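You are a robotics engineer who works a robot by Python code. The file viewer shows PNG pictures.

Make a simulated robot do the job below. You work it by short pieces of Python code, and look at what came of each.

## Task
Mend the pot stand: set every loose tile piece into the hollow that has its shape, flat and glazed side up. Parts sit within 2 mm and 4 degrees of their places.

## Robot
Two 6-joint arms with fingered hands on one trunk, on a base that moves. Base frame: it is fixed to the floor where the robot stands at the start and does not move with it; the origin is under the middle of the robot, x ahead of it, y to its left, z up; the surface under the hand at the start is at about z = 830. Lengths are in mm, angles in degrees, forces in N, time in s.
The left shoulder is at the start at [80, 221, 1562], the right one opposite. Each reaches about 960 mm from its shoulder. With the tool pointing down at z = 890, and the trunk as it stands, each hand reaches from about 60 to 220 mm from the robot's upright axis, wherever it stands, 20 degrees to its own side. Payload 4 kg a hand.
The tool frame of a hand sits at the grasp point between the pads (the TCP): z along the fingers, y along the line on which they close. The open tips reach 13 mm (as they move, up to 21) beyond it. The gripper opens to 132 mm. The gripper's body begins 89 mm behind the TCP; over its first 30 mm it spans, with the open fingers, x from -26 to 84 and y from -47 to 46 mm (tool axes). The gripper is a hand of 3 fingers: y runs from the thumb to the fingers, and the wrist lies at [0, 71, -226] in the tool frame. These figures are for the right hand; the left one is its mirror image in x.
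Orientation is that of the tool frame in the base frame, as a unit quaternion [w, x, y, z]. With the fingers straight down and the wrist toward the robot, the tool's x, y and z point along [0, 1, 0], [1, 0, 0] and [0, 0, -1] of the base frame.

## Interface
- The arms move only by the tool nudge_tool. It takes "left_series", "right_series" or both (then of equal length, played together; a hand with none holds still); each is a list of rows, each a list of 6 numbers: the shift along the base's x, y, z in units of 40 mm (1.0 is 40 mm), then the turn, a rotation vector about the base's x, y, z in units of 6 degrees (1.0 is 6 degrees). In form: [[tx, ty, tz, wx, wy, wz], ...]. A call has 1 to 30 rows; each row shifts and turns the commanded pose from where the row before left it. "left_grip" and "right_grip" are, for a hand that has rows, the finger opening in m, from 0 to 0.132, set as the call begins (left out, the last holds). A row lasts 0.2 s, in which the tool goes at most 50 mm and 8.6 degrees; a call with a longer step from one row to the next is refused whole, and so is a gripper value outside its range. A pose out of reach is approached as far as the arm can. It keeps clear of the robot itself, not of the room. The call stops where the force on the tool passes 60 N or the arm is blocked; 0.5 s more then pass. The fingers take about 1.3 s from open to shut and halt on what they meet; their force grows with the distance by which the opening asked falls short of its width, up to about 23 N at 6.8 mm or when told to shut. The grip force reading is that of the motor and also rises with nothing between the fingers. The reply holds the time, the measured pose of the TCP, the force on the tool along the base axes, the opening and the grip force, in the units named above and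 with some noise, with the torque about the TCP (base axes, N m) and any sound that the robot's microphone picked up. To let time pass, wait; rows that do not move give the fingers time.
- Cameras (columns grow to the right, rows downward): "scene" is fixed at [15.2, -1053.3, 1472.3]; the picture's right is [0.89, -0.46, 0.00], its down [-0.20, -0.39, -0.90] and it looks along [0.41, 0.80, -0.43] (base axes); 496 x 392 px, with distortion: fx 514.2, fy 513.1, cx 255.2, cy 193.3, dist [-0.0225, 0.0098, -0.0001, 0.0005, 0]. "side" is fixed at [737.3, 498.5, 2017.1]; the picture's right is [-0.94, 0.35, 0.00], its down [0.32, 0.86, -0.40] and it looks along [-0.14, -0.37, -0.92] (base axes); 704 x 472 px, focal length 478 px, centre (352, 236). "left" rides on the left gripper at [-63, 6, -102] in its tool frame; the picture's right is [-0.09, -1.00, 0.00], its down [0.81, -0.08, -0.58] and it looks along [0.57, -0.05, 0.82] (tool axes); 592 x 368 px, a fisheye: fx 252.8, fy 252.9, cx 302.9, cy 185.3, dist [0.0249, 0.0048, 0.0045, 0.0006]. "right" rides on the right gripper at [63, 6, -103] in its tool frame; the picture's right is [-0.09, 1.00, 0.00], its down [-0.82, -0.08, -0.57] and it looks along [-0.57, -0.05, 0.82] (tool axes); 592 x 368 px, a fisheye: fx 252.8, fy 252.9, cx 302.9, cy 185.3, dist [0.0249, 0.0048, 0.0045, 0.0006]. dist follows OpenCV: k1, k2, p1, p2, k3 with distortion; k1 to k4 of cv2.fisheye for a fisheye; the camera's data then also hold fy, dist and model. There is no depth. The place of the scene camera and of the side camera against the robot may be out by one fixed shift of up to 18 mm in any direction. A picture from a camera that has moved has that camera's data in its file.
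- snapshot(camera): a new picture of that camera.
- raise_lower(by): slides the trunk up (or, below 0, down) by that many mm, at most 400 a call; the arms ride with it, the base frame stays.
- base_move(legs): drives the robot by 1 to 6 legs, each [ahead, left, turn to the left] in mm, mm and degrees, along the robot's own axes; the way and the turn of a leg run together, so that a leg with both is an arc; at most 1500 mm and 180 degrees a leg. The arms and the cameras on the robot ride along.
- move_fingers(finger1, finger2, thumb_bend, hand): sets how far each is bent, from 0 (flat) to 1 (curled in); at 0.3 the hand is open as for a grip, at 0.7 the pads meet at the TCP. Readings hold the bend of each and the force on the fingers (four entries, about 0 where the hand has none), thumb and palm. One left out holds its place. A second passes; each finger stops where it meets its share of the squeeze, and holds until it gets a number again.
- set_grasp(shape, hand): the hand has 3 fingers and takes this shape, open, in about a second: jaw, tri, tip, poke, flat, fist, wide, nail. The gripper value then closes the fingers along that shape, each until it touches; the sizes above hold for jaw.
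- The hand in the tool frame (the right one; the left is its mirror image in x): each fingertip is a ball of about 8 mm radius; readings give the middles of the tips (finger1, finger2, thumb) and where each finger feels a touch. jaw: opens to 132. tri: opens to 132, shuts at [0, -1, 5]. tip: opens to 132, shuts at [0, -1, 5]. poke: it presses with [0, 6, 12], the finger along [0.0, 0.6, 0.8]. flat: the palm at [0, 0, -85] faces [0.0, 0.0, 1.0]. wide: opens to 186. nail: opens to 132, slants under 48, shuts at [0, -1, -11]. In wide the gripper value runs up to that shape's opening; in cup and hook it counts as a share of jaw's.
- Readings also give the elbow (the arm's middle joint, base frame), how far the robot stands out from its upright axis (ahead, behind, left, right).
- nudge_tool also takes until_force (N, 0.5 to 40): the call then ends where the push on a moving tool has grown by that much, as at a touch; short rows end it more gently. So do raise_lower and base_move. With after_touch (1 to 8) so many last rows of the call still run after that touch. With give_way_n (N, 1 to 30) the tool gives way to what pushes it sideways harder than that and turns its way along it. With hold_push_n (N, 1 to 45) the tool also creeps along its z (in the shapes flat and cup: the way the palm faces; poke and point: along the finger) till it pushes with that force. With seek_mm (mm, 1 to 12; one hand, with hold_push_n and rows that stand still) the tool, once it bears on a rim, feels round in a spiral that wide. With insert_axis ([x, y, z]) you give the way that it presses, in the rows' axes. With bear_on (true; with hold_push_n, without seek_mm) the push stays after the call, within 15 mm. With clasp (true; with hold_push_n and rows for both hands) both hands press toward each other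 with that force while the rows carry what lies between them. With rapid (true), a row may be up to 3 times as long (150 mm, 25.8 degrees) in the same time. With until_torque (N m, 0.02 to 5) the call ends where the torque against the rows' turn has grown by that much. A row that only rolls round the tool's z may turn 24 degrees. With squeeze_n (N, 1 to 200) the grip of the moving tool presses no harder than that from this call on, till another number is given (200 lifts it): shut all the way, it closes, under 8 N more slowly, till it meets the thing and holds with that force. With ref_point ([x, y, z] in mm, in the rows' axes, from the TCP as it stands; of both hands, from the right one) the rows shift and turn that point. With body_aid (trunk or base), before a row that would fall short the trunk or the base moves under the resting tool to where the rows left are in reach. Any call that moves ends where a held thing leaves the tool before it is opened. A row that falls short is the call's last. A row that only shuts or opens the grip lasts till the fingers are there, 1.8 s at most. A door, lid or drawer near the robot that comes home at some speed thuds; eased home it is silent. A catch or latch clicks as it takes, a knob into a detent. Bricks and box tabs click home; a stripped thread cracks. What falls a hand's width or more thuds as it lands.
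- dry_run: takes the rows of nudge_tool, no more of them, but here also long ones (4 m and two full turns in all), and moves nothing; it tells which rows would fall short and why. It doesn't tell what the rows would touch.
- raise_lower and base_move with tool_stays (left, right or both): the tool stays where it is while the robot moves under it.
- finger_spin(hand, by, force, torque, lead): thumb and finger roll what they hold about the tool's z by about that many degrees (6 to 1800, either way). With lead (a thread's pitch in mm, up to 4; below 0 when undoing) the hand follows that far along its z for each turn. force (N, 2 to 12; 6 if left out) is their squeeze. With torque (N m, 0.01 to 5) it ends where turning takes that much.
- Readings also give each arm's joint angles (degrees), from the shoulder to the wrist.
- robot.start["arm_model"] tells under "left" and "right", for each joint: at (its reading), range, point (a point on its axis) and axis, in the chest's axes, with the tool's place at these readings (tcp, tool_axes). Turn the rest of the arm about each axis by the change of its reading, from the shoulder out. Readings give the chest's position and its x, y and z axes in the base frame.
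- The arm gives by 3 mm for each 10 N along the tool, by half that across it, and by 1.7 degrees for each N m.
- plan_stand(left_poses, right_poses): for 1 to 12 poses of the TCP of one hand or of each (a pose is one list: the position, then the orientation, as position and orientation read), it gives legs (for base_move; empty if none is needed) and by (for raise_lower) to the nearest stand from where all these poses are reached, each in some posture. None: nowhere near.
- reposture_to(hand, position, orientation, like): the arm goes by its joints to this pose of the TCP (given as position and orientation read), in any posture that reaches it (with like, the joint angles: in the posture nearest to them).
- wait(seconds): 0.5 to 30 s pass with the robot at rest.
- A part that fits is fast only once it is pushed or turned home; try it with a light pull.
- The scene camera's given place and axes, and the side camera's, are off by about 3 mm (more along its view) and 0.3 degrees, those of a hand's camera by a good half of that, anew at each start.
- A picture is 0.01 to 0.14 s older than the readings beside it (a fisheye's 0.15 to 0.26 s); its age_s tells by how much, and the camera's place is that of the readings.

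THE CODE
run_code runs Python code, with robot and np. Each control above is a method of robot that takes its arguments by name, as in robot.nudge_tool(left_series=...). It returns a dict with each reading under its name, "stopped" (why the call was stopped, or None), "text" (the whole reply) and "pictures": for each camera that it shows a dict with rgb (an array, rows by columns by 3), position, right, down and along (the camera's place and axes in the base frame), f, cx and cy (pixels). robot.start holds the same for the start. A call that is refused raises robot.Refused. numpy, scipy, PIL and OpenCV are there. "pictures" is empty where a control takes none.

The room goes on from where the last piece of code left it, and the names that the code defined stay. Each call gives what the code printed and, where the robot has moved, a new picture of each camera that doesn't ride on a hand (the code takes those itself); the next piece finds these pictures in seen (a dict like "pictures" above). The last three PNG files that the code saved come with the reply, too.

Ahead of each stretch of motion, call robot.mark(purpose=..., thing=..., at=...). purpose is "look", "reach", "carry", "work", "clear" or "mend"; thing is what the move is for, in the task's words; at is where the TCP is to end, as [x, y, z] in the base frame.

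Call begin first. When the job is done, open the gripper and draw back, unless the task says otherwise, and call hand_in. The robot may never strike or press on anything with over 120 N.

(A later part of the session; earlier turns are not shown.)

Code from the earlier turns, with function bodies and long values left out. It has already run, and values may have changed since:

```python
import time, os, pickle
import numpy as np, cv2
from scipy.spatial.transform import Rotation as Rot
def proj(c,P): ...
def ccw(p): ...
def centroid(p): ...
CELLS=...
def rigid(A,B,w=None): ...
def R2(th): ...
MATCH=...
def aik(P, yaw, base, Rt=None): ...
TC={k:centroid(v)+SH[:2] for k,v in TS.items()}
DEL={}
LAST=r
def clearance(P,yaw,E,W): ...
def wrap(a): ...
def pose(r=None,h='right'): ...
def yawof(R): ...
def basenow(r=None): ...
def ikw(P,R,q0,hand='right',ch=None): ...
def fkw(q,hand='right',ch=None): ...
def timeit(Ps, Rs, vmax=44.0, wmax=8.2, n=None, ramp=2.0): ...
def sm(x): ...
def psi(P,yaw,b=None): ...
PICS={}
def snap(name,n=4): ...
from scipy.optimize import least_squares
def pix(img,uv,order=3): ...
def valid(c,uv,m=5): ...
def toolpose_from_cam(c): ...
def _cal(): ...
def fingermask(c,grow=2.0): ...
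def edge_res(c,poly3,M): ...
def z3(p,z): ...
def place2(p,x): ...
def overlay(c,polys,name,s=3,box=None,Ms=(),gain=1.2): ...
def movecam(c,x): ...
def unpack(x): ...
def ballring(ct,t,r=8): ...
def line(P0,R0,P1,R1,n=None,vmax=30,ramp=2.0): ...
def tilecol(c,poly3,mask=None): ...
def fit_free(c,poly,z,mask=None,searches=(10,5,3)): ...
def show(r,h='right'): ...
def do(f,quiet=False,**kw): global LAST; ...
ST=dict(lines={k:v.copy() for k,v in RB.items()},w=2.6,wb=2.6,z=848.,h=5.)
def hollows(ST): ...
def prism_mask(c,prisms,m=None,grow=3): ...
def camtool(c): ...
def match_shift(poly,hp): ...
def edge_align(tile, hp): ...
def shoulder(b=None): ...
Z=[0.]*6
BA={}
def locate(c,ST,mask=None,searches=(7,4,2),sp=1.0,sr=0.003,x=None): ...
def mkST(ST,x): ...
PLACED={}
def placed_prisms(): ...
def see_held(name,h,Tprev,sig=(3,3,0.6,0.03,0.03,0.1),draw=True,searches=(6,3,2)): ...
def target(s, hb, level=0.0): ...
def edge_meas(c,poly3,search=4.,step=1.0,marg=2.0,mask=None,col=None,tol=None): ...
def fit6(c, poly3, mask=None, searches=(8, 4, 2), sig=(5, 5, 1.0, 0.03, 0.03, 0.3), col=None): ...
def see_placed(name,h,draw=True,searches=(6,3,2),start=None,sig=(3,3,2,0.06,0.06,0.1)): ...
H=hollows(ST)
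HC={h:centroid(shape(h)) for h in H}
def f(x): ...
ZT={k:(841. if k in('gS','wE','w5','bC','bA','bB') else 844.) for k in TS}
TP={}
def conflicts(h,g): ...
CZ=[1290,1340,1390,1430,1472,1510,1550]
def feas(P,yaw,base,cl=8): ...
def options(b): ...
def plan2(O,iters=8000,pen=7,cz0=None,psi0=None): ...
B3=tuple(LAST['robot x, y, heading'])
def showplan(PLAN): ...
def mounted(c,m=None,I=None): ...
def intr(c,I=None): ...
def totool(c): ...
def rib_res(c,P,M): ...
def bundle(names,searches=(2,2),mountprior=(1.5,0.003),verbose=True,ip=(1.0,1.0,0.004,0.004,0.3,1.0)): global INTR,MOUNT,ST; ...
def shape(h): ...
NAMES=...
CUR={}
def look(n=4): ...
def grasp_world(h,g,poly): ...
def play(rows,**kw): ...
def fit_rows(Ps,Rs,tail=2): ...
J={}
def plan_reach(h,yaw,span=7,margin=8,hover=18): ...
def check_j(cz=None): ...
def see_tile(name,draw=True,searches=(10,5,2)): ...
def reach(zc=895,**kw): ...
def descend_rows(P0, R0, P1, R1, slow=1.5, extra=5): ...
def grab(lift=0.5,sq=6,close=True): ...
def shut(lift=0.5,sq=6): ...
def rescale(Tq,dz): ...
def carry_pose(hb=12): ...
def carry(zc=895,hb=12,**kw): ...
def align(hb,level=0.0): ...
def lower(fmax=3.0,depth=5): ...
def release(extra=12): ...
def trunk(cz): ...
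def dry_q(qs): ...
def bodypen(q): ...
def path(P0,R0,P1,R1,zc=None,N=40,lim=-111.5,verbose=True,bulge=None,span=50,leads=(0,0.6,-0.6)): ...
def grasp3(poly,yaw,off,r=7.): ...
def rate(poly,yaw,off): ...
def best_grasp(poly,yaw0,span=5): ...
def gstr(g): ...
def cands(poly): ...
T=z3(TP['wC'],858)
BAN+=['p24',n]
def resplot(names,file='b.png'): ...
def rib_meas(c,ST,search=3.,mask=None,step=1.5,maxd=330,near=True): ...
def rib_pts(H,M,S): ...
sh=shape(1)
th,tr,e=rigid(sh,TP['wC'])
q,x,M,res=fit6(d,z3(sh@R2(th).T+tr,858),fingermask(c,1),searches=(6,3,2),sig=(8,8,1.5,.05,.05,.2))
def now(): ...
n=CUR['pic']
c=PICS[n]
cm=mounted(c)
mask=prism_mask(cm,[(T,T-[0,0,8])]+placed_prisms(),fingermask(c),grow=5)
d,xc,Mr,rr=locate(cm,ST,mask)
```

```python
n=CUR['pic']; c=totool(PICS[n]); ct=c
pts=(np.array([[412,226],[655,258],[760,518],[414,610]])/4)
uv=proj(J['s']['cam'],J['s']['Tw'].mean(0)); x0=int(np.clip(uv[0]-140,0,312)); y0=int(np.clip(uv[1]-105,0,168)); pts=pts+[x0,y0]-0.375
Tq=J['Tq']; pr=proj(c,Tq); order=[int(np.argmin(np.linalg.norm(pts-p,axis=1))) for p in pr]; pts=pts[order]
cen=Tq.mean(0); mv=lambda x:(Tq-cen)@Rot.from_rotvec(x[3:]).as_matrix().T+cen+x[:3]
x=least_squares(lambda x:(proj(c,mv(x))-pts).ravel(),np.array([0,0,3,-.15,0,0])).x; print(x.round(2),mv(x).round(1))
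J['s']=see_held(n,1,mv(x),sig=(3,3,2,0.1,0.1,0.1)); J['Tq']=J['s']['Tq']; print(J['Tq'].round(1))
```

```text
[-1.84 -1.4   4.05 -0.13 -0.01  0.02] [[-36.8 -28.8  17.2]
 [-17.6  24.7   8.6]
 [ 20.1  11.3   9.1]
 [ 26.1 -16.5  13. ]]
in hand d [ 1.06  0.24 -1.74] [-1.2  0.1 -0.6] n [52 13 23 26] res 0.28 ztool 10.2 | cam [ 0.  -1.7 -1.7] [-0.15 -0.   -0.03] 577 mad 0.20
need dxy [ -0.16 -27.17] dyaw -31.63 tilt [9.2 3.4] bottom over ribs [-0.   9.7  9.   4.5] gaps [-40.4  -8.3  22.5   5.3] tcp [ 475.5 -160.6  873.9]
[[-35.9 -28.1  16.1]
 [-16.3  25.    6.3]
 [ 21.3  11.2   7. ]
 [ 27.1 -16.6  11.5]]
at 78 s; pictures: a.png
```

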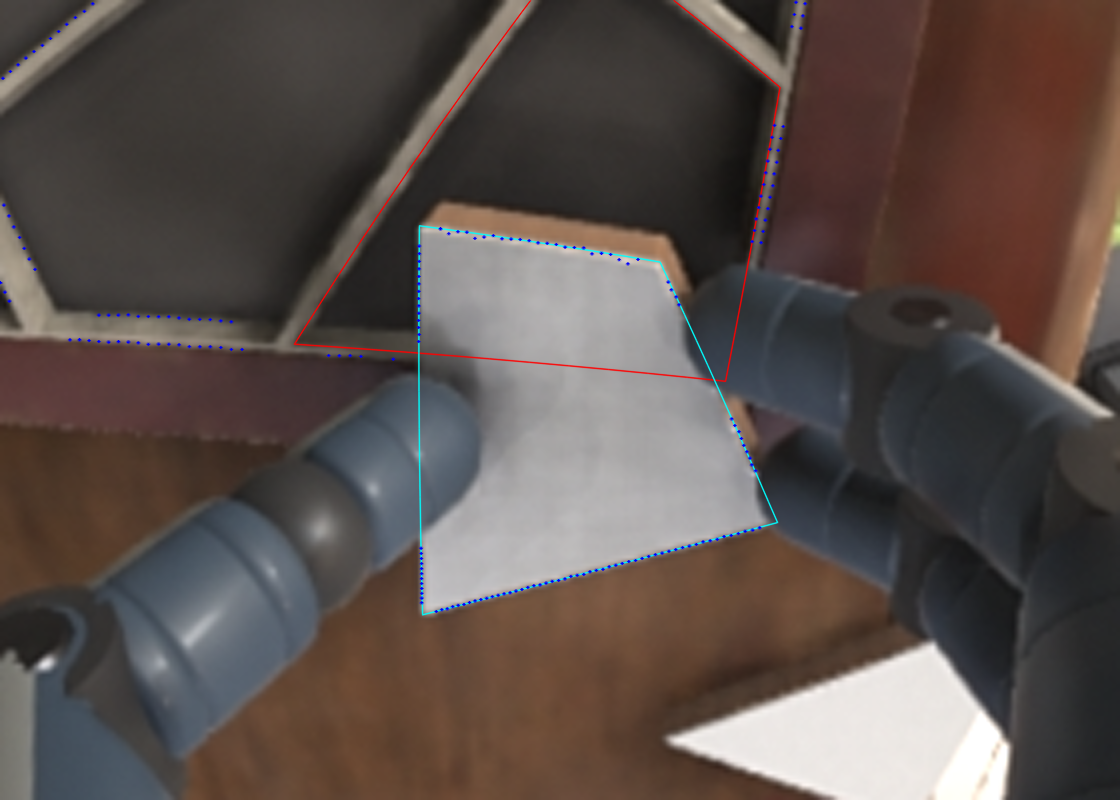

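```python
robot.mark(purpose='carry',thing=NAMES['wC'],at=[475,-187,868])
s=J['s']; Pn,Rn=target(s,5.5,level=0.85); print(Pn,Rn.round(2))
ss=np.linspace(0,1,21); rv=Rot.from_matrix(Rn@s['R'].T).as_rotvec()
Ps=[s['P']+(Pn-s['P'])*sm((x-.1)/.9)+[0,0,3.5*np.sin(np.pi*min(1,x*1.0))**0.7 if 0<x<1 else 0] for x in ss]; Rs=[Rot.from_rotvec(rv*sm((x-.1)/.9)).as_matrix()@s['R'] for x in ss]
rows=np.r_[timeit(Ps,Rs,vmax=6,wmax=7,ramp=1.5),[Z,Z,Z]]; print(rows.round(2)); r=play(rows)
J['s']=see_held(look(),1,J['Tq'],sig=(3,3,1,0.05,0.05,0.1)); J['Tq']=J['s']['Tq']; print(J['Tq'].round(1))
```

```text
[ 471.12390608 -185.81038667  872.94758806] [[-0.42 -0.89  0.14]
 [-0.91  0.42 -0.03]
 [-0.04 -0.14 -0.99]]
[[-0.   -0.01  0.05  0.   -0.01 -0.05]
 [-0.02 -0.12  0.03  0.02 -0.26 -0.99]
 [-0.02 -0.12  0.    0.02 -0.27 -1.  ]
 [-0.02 -0.12 -0.01  0.02 -0.27 -1.  ]
 [-0.02 -0.12 -0.02  0.02 -0.27 -1.  ]
 [-0.02 -0.12 -0.04  0.02 -0.27 -1.  ]
 [-0.   -0.03 -0.04  0.   -0.06 -0.21]
 [ 0.    0.    0.    0.    0.    0.  ]
 [ 0.    0.    0.    0.    0.    0.  ]
 [ 0.    0.    0.    0.    0.    0.  ]]
t 80.0 stop None p [471.4, -185.7, 874.4] q [0.052, -0.534, 0.842, -0.052] F [0.1, 0.2, -0.6] w 33.4 gf 7.9
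  tips [[12.6, 21.6, 4.2], [-11.9, 30.1, 5.0], [0.7, -20.2, 3.1]] ff [2.5, 2.7, 0.0, 0.0, 5.3, 0.0] touch [[9.4, 16.2, 5.9], [-13.5, 25.3, 6.2], [-5.4, -21.3, 12.4]] chest 1551.2
in hand d [0.02 0.12 0.07] [-0.9 -0.4  0.1] n [50 12 23 31] res 0.18 ztool 10.3 | cam [-0.4 -0.   0.2] [ 0.07  0.12 -0.07] 1192 mad 0.20
need dxy [-0.69 -0.24] dyaw 0.22 tilt [ 2.2 -1.2] bottom over ribs [5.3 7.6 6.9 5.7] gaps [1.  2.  1.9 0.8] tcp [ 472.  -185.6  874.2]
[[-35.9 -27.9  16.3]
 [-16.3  25.    5.8]
 [ 21.3  11.3   7. ]
 [ 27.1 -16.4  12. ]]
at 80 s; pictures: scene, side, a.png
```

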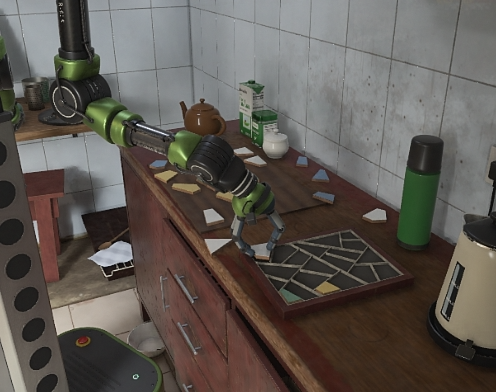

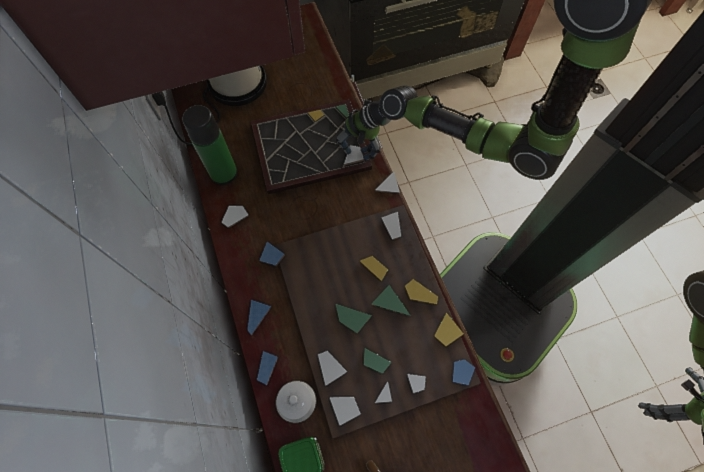

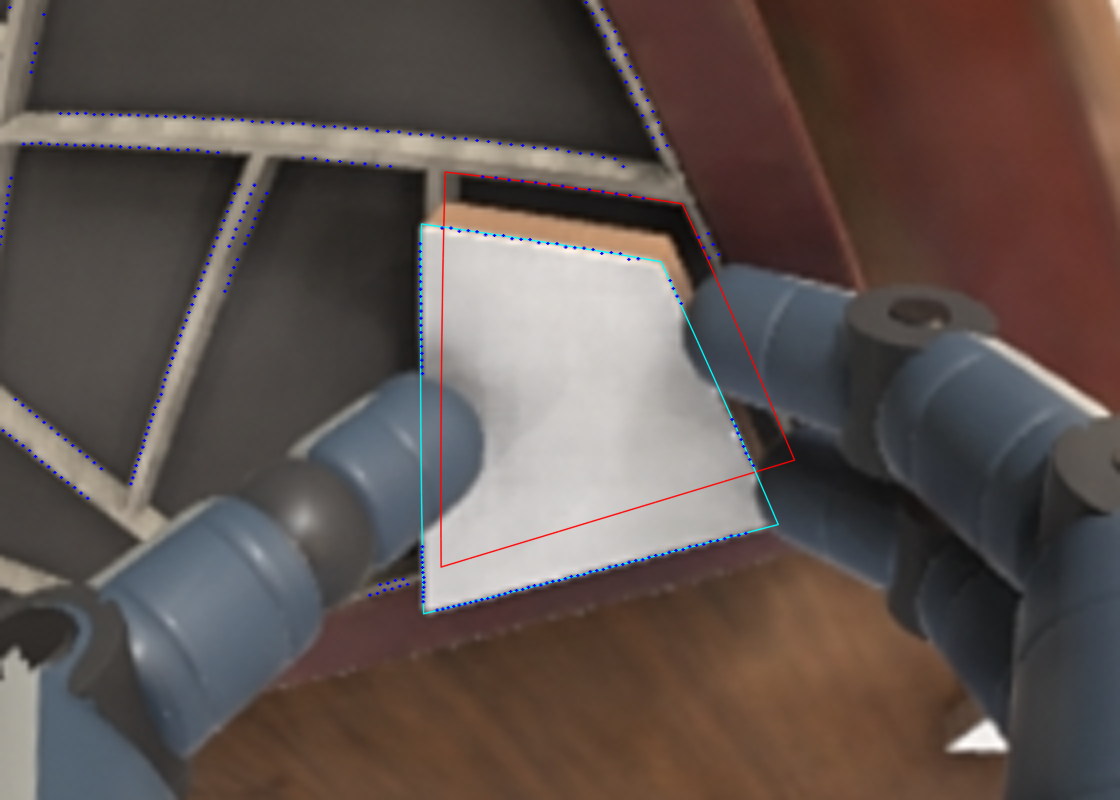

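```python
s=lower(depth=4)
if s['gap'].min()>0.4 and s['hb']<1.5: release(extra=18)
```

```text
t 82.1 stop stopped in row 8 (right hand): the force on the tool changed p [471.0, -186.8, 868.5] q [0.051, -0.534, 0.843, -0.051] F [-0.8, 1.1, 1.4] w 33.2 gf 7.5
  tips [[11.8, 21.5, 6.0], [-13.1, 31.3, 4.9], [0.7, -20.2, 3.1]] ff [3.9, 3.2, 0.0, 0.0, 6.1, 0.0] touch [[10.6, 17.6, 9.3], [-14.3, 25.0, 4.7], [-4.6, -21.4, 13.2]] chest 1551.1
in hand d [ 0.15  0.8  -0.34] [ 0.2 -1.2  0.3] n [51 11 23 32] res 0.37 ztool 10.0 | cam [-0.3  0.8  0.1] [-0.03  0.12 -0.06] 1225 mad 0.20
need dxy [ 1.27 -0.92] dyaw 0.33 tilt [ 1.6 -2.2] bottom over ribs [1.  2.8 1.3 0.1] gaps [ 0.4 -0.1  1.2  2.7] tcp [ 470.8 -185.3  868.9]
at 82 s; pictures: scene, side, a.png
```

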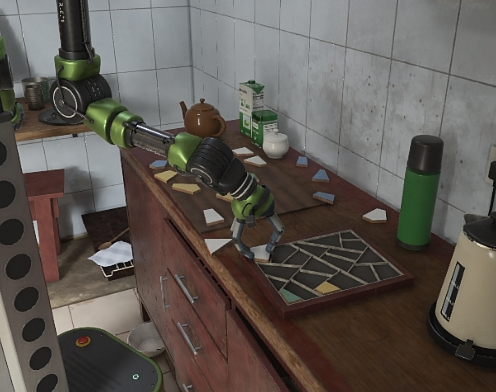

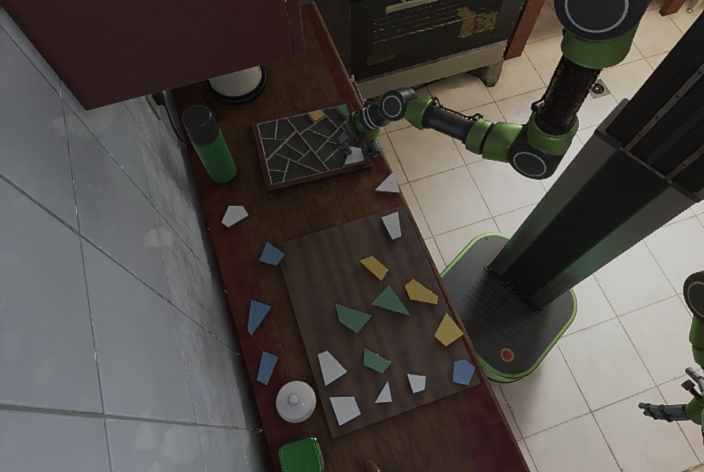

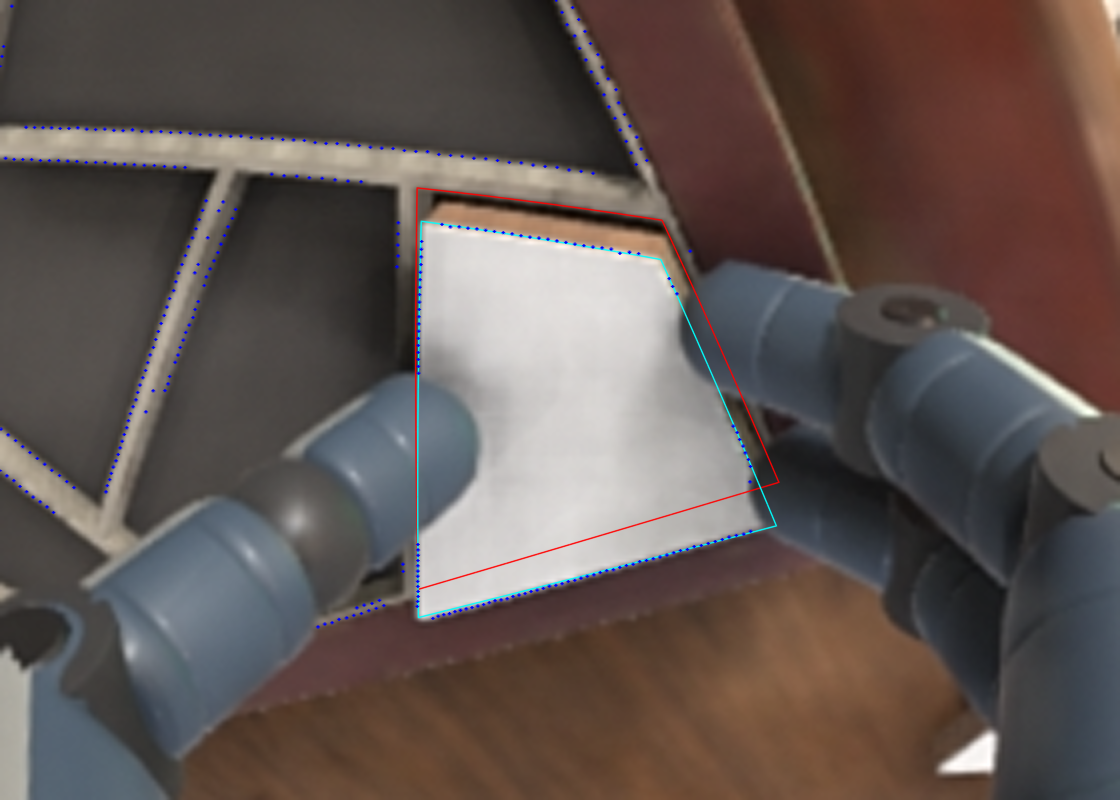

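```python
r=do(robot.nudge_tool,right_series=[[0.9/40,-0.6/40,0.2/40,0,0,0],Z,Z,Z])
J['s']=s=see_held(look(),J['h'],J['Tq'],sig=(1,1,1,0.03,0.03,0.03),searches=(4,2)); J['Tq']=s['Tq']
if s['gap'].min()>0.6: release(extra=18)
```

```text
t 83.0 stop None p [471.0, -186.8, 868.5] q [0.052, -0.534, 0.843, -0.051] F [0.7, 1.2, 1.3] w 33.2 gf 8.0
  tips [[11.8, 21.5, 6.0], [-13.1, 31.3, 4.9], [0.7, -20.2, 3.1]] ff [3.9, 3.2, 0.1, 0.0, 6.0, 0.0] touch [[10.9, 18.6, 8.7], [-13.7, 24.7, 4.8], [-4.8, -21.3, 12.9]] chest 1551.2
in hand d [-0.09  0.74  0.12] [ 0.7 -2.5  0.3] n [51 11 23 33] res 0.18 ztool 10.4 | cam [-0.2  0.5  0.1] [-0.02  0.11 -0.07] 1215 mad 0.20
need dxy [ 0.78 -0.91] dyaw 0.15 tilt [ 0.6 -3.1] bottom over ribs [ 1.6  2.5  0.3 -0.8] gaps [0.5 0.5 1.6 2.4] tcp [ 470.9 -185.6  868.9]
at 83 s; pictures: scene, side, a.png
```

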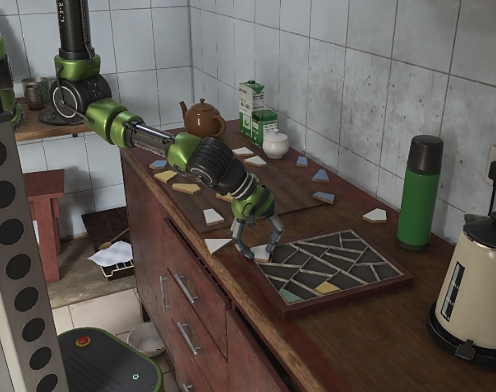

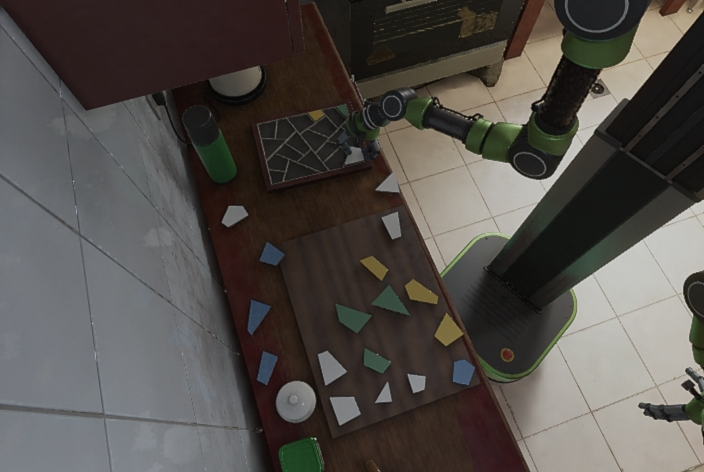

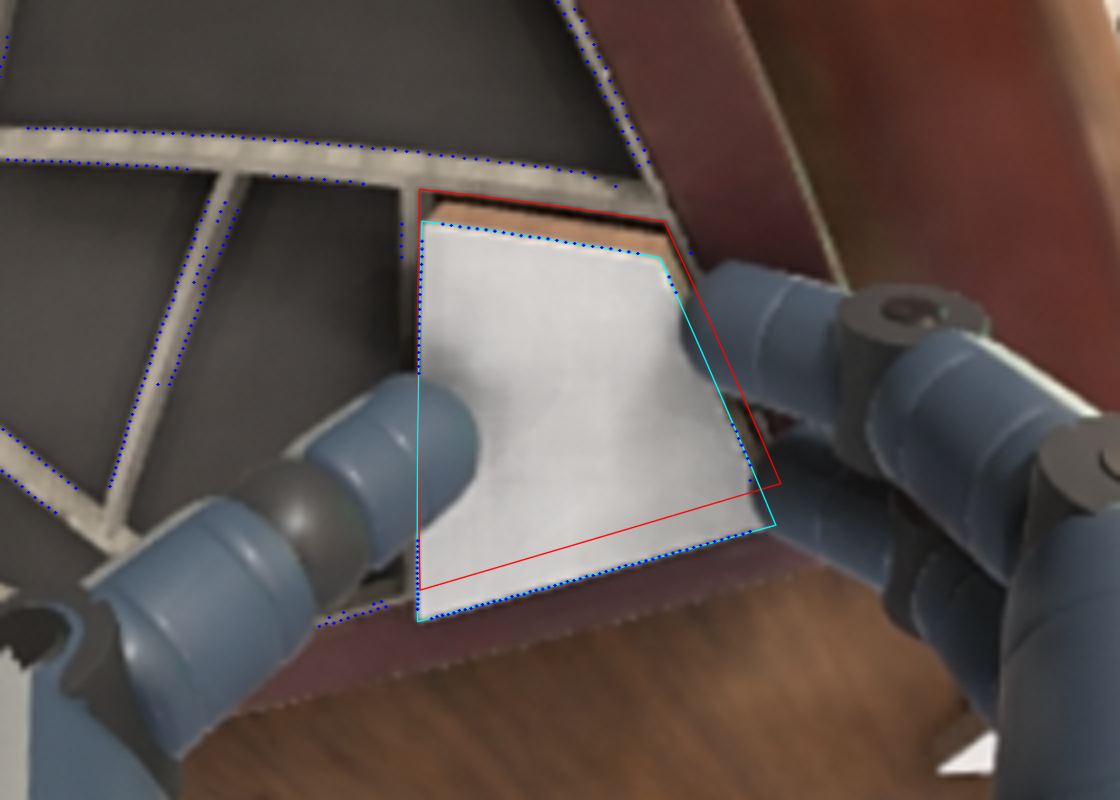

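```python
d=release(extra=16)
```

```text
t 85.5 stop None p [472.0, -186.7, 877.4] q [0.052, -0.534, 0.843, -0.051] F [0.1, -0.1, -0.4] w 49.1 gf 0.1
  tips [[12.0, 33.2, 5.1], [-12.4, 34.3, 5.6], [0.0, -32.7, 4.1]] ff [0.1, 0.0, 0.0, 0.0, 0.0, 0.1] touch None chest 1551.2
H1 free: d [0.79 0.18 1.2 ] [0.2 0.1 0.2] res 0.05 | flat: d [1.15 0.52] yaw 0.2 res 0.49 [51 34 23 58] | ribs 1204 mad 0.20
at 86 s; pictures: scene, side, a.png
```

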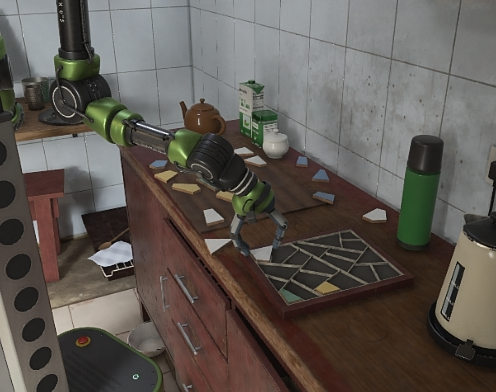

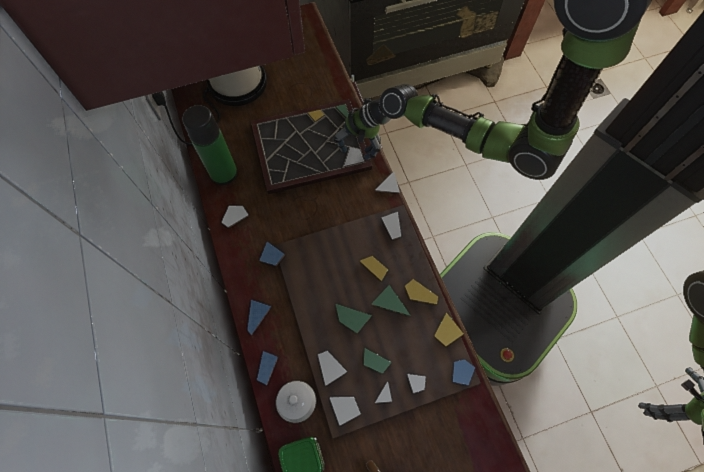

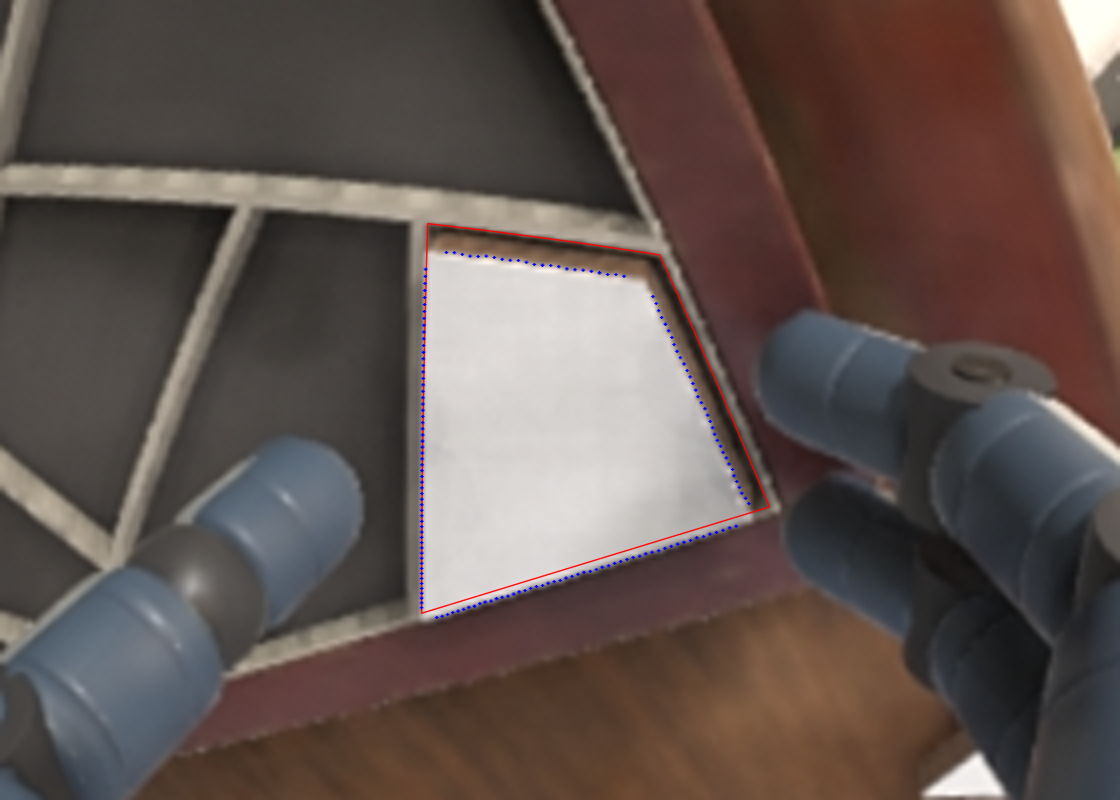

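```python
def nailhit(poly,o,d,hw=4.5):
    # flat nail of half width hw, coming along -d : first contact
    e=np.array([-d[1],d[0]]); U=(poly-o)@e; V=(poly-o)@d; best=None; n=len(poly)
    for i in range(n):
        j=(i+1)%n
        if abs(U[i])<=hw and (best is None or V[i]>best[0]+1e-6): best=(V[i],poly[i],d,-1)
        for u in (-hw,hw):
            if (U[i]-u)*(U[j]-u)<0:
                t=(u-U[i])/(U[j]-U[i]); v=V[i]+t*(V[j]-V[i]); tt=(poly[j]-poly[i])/np.linalg.norm(poly[j]-poly[i])
                if best is None or v>best[0]+1e-6: best=(v,poly[i]+t*(poly[j]-poly[i]),np.array([tt[1],-tt[0]]),i)
    return best
def grasp3(poly,yaw,off,c=None):
    c=centroid(poly); d=np.array([np.cos(np.radians(yaw)),np.sin(np.radians(yaw))]); e=np.array([-d[1],d[0]]); o=c+off*e
    h=[nailhit(poly,o+12*e,d),nailhit(poly,o-12*e,d),nailhit(poly,o,-d)]
    if any(x is None for x in h): return None
    P=np.array([[(x[1]-o)@e,(x[1]-o)@d] for x in h]); N=np.array([[-x[2]@e,-x[2]@d] for x in h])
    f=(P[0]+P[1])/2-P[2]; f/=np.linalg.norm(f); ang=np.degrees(np.arccos(np.clip([-N[0]@f,-N[1]@f,N[2]@f],-1,1)))
    cm=np.array([-off,0]); T=ccw(P); mar=min(((T[(i+1)%3]-T[i])[0]*(cm-T[i])[1]-(T[(i+1)%3]-T[i])[1]*(cm-T[i])[0])/np.linalg.norm(T[(i+1)%3]-T[i]) for i in range(3))
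    return dict(yaw=yaw,off=off,ang=ang.max(),ds=h[0][0]-h[1][0],w=max(h[0][0],h[1][0])+h[2][0],mid=o+d*(max(h[0][0],h[1][0])-h[2][0])/2,
      balls=np.array([o+12*e+h[0][0]*d,o-12*e+h[1][0]*d,o-h[2][0]*d]),edges=[x[3] for x in h],com=mar,nang=[float(np.degrees(np.arccos(min(1,abs(n[1]))))) for n in N])
def rate(poly,yaw,off):
    g=grasp3(poly,yaw,off)
    if g is None or g['ang']>24: return None
    worst=g['ang']
    for s in (-2.2,2.2):
        g2=grasp3(poly,yaw,off+s)
        if g2 is None: return None
        worst=max(worst,g2['ang'])
    g['emar']=worst; g['cost']=0.4*g['ang']+0.6*worst+0.4*abs(g['ds'])+1.5*max(0,2.5-g['com'])+0.1*abs(off)+sum(2 for x in g['edges'] if x<0 and g['ang']>0)+0.25*max(0,g['w']-55)
    return g
t=time.time(); GC={h:cands(shape(h)) for h in H if h not in PLACED}; print(time.time()-t)
for h in GC:
    sel=[]
    for g in sorted(GC[h],key=lambda g:g['cost']):
        if g['cost']<30 and all(abs(wrap(g['yaw']-s['yaw']))>16 for s in sel): sel.append(g)
    print(h,MATCH[h][0],round(DEL[h]),' '.join('%d:%d(w%d%s)'%(g['yaw'],g['cost'],g['w'],''.join('v' if x<0 else '-' for x in g['edges'])) for g in sel))
GY={h:np.array([g['yaw'] for g in GC[h]]) for h in GC}; GCst={h:np.array([g['cost'] for g in GC[h]]) for h in GC}
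CF={h:[set() for g in GC[h]] for h in GC}
_feas=feas
def feas(P,yaw,base,cl=8): return _feas(P,yaw,base,cl)&(bodypen(aik(np.asarray(P,float),yaw,base)[0])<=0)
def options(b):
    O={}
    for h in GC:
        if h in PLACED: continue
        k=MATCH[h][0]; O[h]=[]; cl=-15 if k=='bA' else 5
        for cz in CZ:
            f=feas([*TC[k],ZT[k]+11],GY[h]-DEL[h],(*b,cz),cl)&feas([*TC[k],ZT[k]+26],GY[h]-DEL[h],(*b,cz),cl)&feas([*HC[h],866],GY[h],(*b,cz))&feas([*HC[h],881],GY[h],(*b,cz))
            for i in np.nonzero(f&(GCst[h]<45))[0]:
                p0=psi(np.r_[TC[k],860],GY[h][i]-DEL[h],(*b,cz))[0]; p1=psi(np.r_[HC[h],860],GY[h][i],(*b,cz))[0]
                O[h].append((i,cz,p0,p1))
    return O
O=options(B3); print({MATCH[h][0]:len(O[h]) for h in O})
c_,PLAN=plan2(O,2500,cz0=1550,psi0=-150); showplan(PLAN)
```

```text
27.27921962738037
2 y5 86 132:15(w44---) -48:15(w44---) -66:17(w48--v) 24:23(w88--v) -84:27(w54---)
3 bB 68 -60:14(w81--v) -150:17(w41---) 30:17(w41---)
4 gT 33 -30:15(w91--v) 90:18(w62--v) 66:24(w51---) -114:25(w52---) -147:28(w71--v)
5 wS -2 -117:11(w39--v) -3:11(w39--v) 162:16(w36---) 72:16(w38-v-) -21:19(w39---) -99:20(w40---) 141:26(w45--v) -135:28(w45-vv) 15:29(w46v-v)
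6 bl5 91 150:6(w56--v) -6:8(w58-vv) -126:10(w48---) 54:11(w47---) -60:11(w60--v) -42:19(w56v--) -144:20(w52--v) 132:21(w57---) 168:21(w57v--) 72:23(w53--v) -24:25(w56-v-)
7 bA 73 -60:5(w66---) -141:6(w33---) 39:6(w33---) 120:14(w66v--)
8 wD 30 -60:5(w69---) 120:9(w68v--) -156:11(w39---) 24:11(w40---)
9 wE -177 123:7(w55--v) -114:11(w66--v) -3:12(w65--v)
10 bC -57 -12:11(w47---) 165:11(w47---) 75:11(w55---) -102:11(w56---) -84:21(w62--v) 147:28(w55--v)
11 w5 -127 -21:7(w53--v) 69:9(w69v-v) -96:10(w69-vv) -162:17(w61--v) 117:19(w64--v) -3:22(w54---) -39:22(w55---) 177:22(w50---) 141:25(w53v--) 99:29(w70-v-)
12 wA 15 15:11(w52---) -165:12(w52---) 99:16(w55---) -81:16(w55---) -99:19(w61--v)
14 yB -7 123:10(w74--v) 18:16(w32---) -162:17(w33---) -90:18(w72--v) 105:26(w68---)
16 wT -132 174:10(w31--v) -63:17(w46--v) 45:21(w40--v) -165:26(w32---) 18:28(w27---)
17 gB -178 -135:9(w47---) 45:10(w48---) -57:13(w87--v) 165:27(w84--v)
18 gA -103 120:2(w35---) -60:2(w35---) -126:7(w65v-v) 15:11(w70--v) -144:25(w62---) 33:26(w62---)
19 wB 20 117:10(w70---) -60:15(w70v--) 30:17(w48---) -150:17(w48---) 135:25(w75--v)
20 yA 96 -63:8(w60---) 117:8(w59---) -150:16(w54---) 33:16(w55---) 51:19(w61--v) -81:22(w65--v)
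{'y5': 17, 'bB': 21, 'gT': 25, 'wS': 113, 'bl5': 81, 'bA': 6, 'wD': 28, 'wE': 8, 'bC': 69, 'w5': 36, 'wA': 73, 'yB': 66, 'wT': 128, 'gB': 35, 'gA': 75, 'wB': 54, 'yA': 91}
2 y5 cost 23 pick -62 place 24 psi -94 65 w 88 ang 10 [8. 8. 0.] com 3.7 1550 set()
17 gB cost 9 pick 42 place -135 psi 22 -84 w 47 ang 8 [7. 7. 9.] com 3.1 1550 set()
4 gT cost 28 pick -179 place -147 psi 154 -114 w 71 ang 17 [12. 12.  0.] com 1.3 1550 set()
18 gA cost 2 pick -137 place 120 psi -170 163 w 35 ang 2 [2. 2. 2.] com 2.8 1550 set()
19 wB cost 10 pick 96 place 117 psi 70 162 w 70 ang 5 [5. 5. 6.] com 3.4 1390 set()
9 wE cost 11 pick 62 place -114 psi 99 -75 w 66 ang 4 [2. 2. 0.] com 2.4 1390 set()
5 wS cost 11 pick -115 place -117 psi -161 -87 w 39 ang 4 [0. 0. 0.] com 1.3 1390 set()
11 w5 cost 9 pick -164 place 69 psi -145 113 w 69 ang 0 [0. 1. 0.] com 3.2 1390 set()
8 wD cost 9 pick 89 place 120 psi 98 162 w 68 ang 2 [0. 2. 2.] com 3.0 1390 set()
3 bB cost 17 pick 142 place -150 psi 136 -112 w 41 ang 14 [14. 14. 15.] com 2.8 1390 set()
20 yA cost 16 pick -62 place 33 psi -113 84 w 55 ang 14 [12. 12. 15.] com 3.1 1390 set()
12 wA cost 12 pick -179 place -165 psi 146 -115 w 52 ang 11 [2. 2. 1.] com 4.7 1340 set()
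10 bC cost 11 pick -137 place 165 psi -130 -151 w 47 ang 10 [ 7.  7. 10.] com 2.9 1340 set()
6 bl5 cost 11 pick -37 place 54 psi -95 88 w 47 ang 9 [9. 9. 9.] com 4.6 1340 set()
7 bA cost 6 pick 145 place -141 psi 129 -102 w 33 ang 5 [5. 5. 6.] com 2.5 1340 set()
16 wT cost 10 pick -54 place 174 psi -94 -129 w 31 ang 5 [1. 1. 0.] com 6.1 1340 set()
14 yB cost 17 pick -155 place -162 psi -164 -105 w 33 ang 16 [2. 2. 0.] com 4.5 1340 set()
at 86 s; pictures: none, as the robot has not moved
```

```python
def best_grasp(poly,yaw0,span=5,off=None):
    gs=[rate(poly,yaw,o) for yaw in np.arange(yaw0-span,yaw0+span+.1,1.) for o in (np.arange(-9,9.1,0.5) if off is None else [off])]
    return min([g for g in gs if g],key=lambda g:g['cost'],default=None)
ZN=12.3
def plan_reach(h,yaw,span=3,margin=6,hover=15,off=None):
    k=MATCH[h][0]; g=best_grasp(shape(h),yaw,span=span,off=off)
    J.clear(); J.update(h=h,k=k,g=g,open=g['w']+2*margin); print(k,gstr(g))
    xy,R=grasp_world(h,g,TP[k]); J['hover']=(np.r_[xy,ZT[k]+ZN+hover],R)
    return J['hover']
def check_j(cz=None):
    b=basenow(); b=b if cz is None else (*b[:3],cz); P,R=J['hover']; g=J['g']
    for nm,p,y in (('hover',P,yawof(R)),('pick',P-[0,0,15],yawof(R)),('over',np.r_[g['mid'],882],g['yaw']),('place',np.r_[g['mid'],866],g['yaw'])):
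        q,ok,E,W=aik(p,y,b); print(' ',nm,ok,q.round(),'clear %.0f body %.0f'%(clearance(p,y,E,W),bodypen(q)))
plan_reach(14,-161,span=0,off=0); check_j()
q,mad=reach()
```

```text
yB yaw -161.0 off 0.0 w 32.9 ang 1 worst 1 ds -0.2 com 1.1 nang [1. 1. 1.] edges [1, 1, 3] cost 3
  hover True [ 20. -15.   0.  98.  18. -46. 151.] clear 296 body 0
  pick True [ 20. -15.   0.  95.  19. -43. 150.] clear 293 body 0
  over True [ 91.  20.   0.  59.  41. -78.  87.] clear 151 body 0
  place True [ 91.  21.   0.  55.  41. -75.  85.] clear 151 body 0
path yaw 155->206 lead 0.0 bulge 60 tilt 0 err 0.000 clear 249 body 0 Jmin [ 21. -16.   0.  94.  18. -50. 135.] Jmax [ 80. -11.   0. 101.  33. -43. 152.]
t 88.2 stop None p [538.6, 139.9, 871.3] q [0.003, 0.848, -0.53, 0.003] F [-0.5, 0.2, 0.0] w 44.7 gf 0.0
  tips [[12.2, 30.6, 5.8], [-12.7, 30.8, 7.0], [-0.4, -30.4, 3.7]] ff [0.0, 0.0, 0.0, 0.0, 0.0, 0.0] touch None chest 1550.9
tile yB d [0.9 1.  0.1] yaw 0.3 [29 50  3 68] mad 0.11
at 88 s; pictures: scene, side, a.png
```

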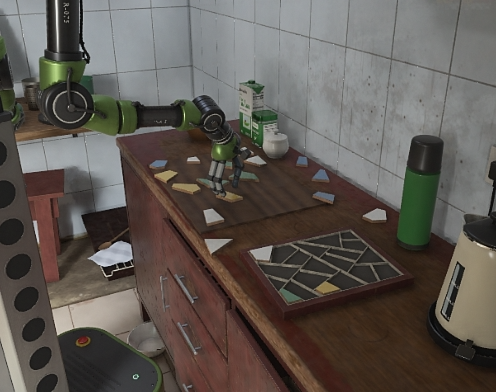

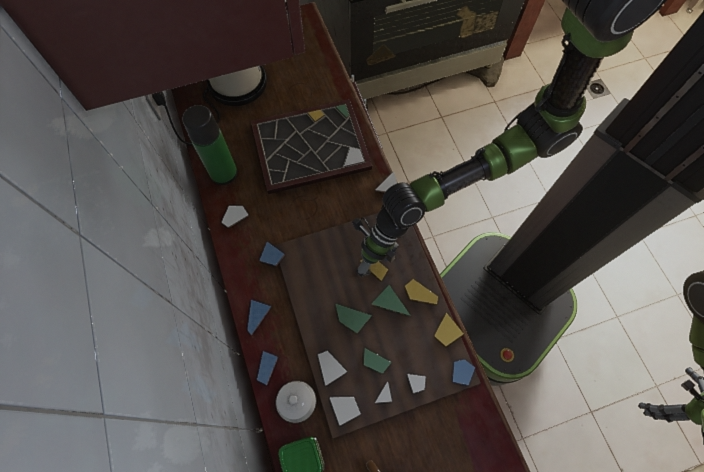

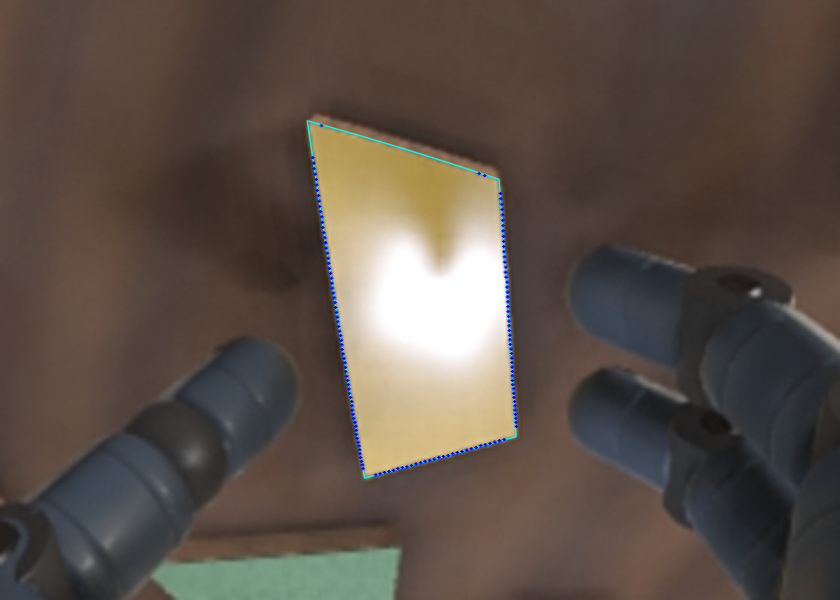

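```python
def tilecol(c,poly3,mask=None):
    cen=poly3.mean(0); P=np.concatenate([cen+(poly3-cen)*f for f in (0.25,0.5,0.7)]+[cen+((poly3+np.roll(poly3,1,0))/2-cen)*f for f in (0.3,0.55,0.7)])
    uv=proj(c,P); ok=valid(c,uv)
    if mask is not None: ok&=~mask[np.clip(uv[:,1].round().astype(int),0,367),np.clip(uv[:,0].round().astype(int),0,591)]
    if ok.sum()==0: ok[:]=True
    v=pix(c['rgb'],uv[ok]); o=np.argsort(v.sum(1)); m=len(o)
    return np.median(v[o[int(m*.2):max(int(m*.6),int(m*.2)+1)]],0)
def come_down(zn=None):
    zn=ZN if zn is None else zn
    xy,R=grasp_world(J['h'],J['g'],J['q'][:,:2]); P0,Rr0=now(); P1=np.r_[xy,J['q'][:,2].mean()+zn]
    rows=np.r_[line(P0,Rr0,P1,R,n=3,ramp=1.0),[Z,Z]]; k=rows[:3,:2].sum(0); rows[:3,:2]=np.outer([.55,.45,0],k)
    r=do(robot.nudge_tool,quiet=True,right_series=rows.tolist())
    c=totool(PICS[look()]); Tq=(J['q']-P1)@R
    Tq,x,M,res=fit6(c,Tq,fingermask(c,1),sig=(4,4,2,.006,.006,.1)); print('down d',x[:3].round(1),np.degrees(x[3:]).round(1),'z %.2f'%Tq[:,2].mean(),np.bincount(M[:,0].astype(int)),'mad %.2f'%(1.48*np.median(abs(res))),'ff',LAST['right_finger forces'],'z read',LAST['right_position'][2]); J['Tq']=Tq
    return x
def pinch(dz=0,sq=7,dxy=(0,0)):
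    r=do(robot.nudge_tool,right_series=[[dxy[0]/40,dxy[1]/40,dz/40,0,0,0]]+[Z]*5,right_grip=0.0,squeeze_n=sq)
    return inhand(J['Tq']+[0,0,dz])
def inhand(Tq=None,sig=(5,5,1.5,.03,.03,.2)):
    Tq=J['Tq'] if Tq is None else Tq; c=totool(PICS[look()])
    Tq,x,M,res=fit6(c,Tq,fingermask(c,1),searches=(12,6,3,2),sig=sig); J['Tq']=Tq
    n=np.linalg.svd(Tq-Tq.mean(0))[2][2]; n*=np.sign(n[2]); zat=lambda p:Tq[:,2].mean()-((np.array(p[:2])-Tq[:,:2].mean(0))@n[:2])/n[2]
    print('held d',x[:3].round(1),np.degrees(x[3:]).round(1),'top z under tips',np.round([zat(p) for p in LAST['right_fingertips']],1),np.bincount(M[:,0].astype(int)),'mad %.2f'%(1.48*np.median(abs(res))))
    overlay(c,[(Tq,(0,255,255))],'a.png',3,(150,40,460,270),Ms=[M]); return Tq
x=come_down()
if abs(x[2])<1.5: pinch()
```

```text
down d [-0.6  0.4 -1.3] [-0.   0.1  0.3] z 11.00 [29 37  4 62] mad 0.15 ff [0.0, 0.1, 0.0, 0.0, 0.0, 0.1] z read 855.5
t 91.5 stop None p [541.0, 139.8, 858.0] q [-0.002, 0.849, -0.528, 0.003] F [-1.6, -0.5, 5.6] w 23.5 gf 7.0
  tips [[11.7, 16.7, 4.1], [-11.7, 16.8, 4.2], [0.0, -16.7, 3.2]] ff [2.2, 4.7, 0.0, 0.0, 3.2, 0.0] touch [[12.2, 14.8, 13.0], [-10.7, 15.0, 11.4], [-2.8, -18.4, 12.3]] chest 1551.0
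held d [-0.1 -1.5  0.8] [-0.2  0.4  0.3] top z under tips [11.6 11.8 11.8] [29  6  4 32] mad 0.07
at 92 s; pictures: scene, side, a.png
```

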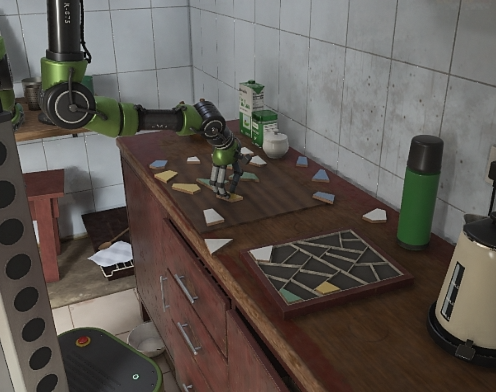

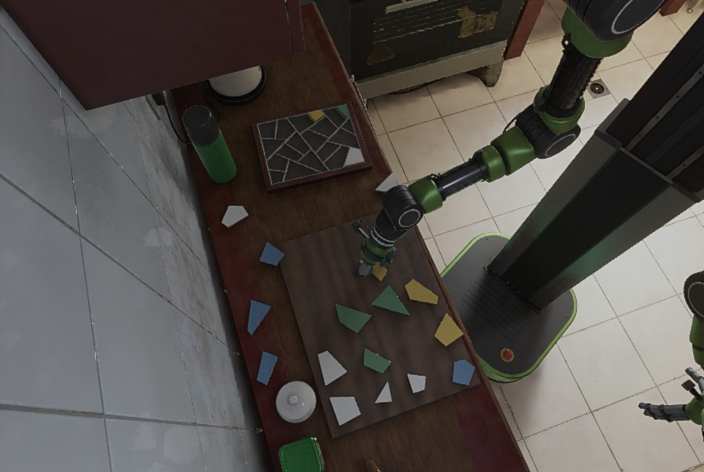

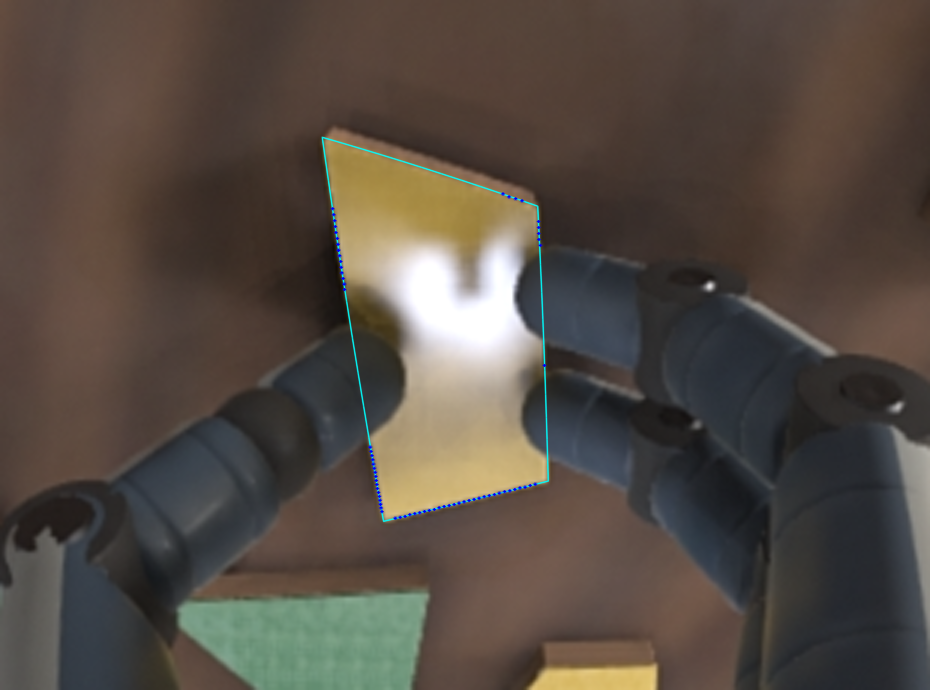

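```python
robot.mark(purpose='carry',thing=NAMES['yB'],at=[485,-340,866])
r=do(robot.nudge_tool,right_series=[[0,0,x/40,0,0,0] for x in (1.5,2,3)]+[Z,Z]); Tq=inhand()
```

```text
t 92.6 stop None p [541.2, 140.5, 861.8] q [-0.002, 0.849, -0.528, 0.003] F [0.3, 0.1, -0.4] w 22.2 gf 6.6
  tips [[11.7, 16.7, 4.1], [-11.7, 16.8, 4.2], [0.2, -16.7, 2.1]] ff [1.5, 1.4, 0.0, 0.1, 2.7, 0.1] touch [[12.4, 14.9, 12.7], [-11.4, 14.3, 13.2], [0.1, -17.7, 13.6]] chest 1550.8
held d [ 0.3 -0.1  0. ] [ 0.8 -0.1 -0. ] top z under tips [11.9 12.  11.6] [29  5  6 31] mad 0.11
at 93 s; pictures: scene, side, a.png
```

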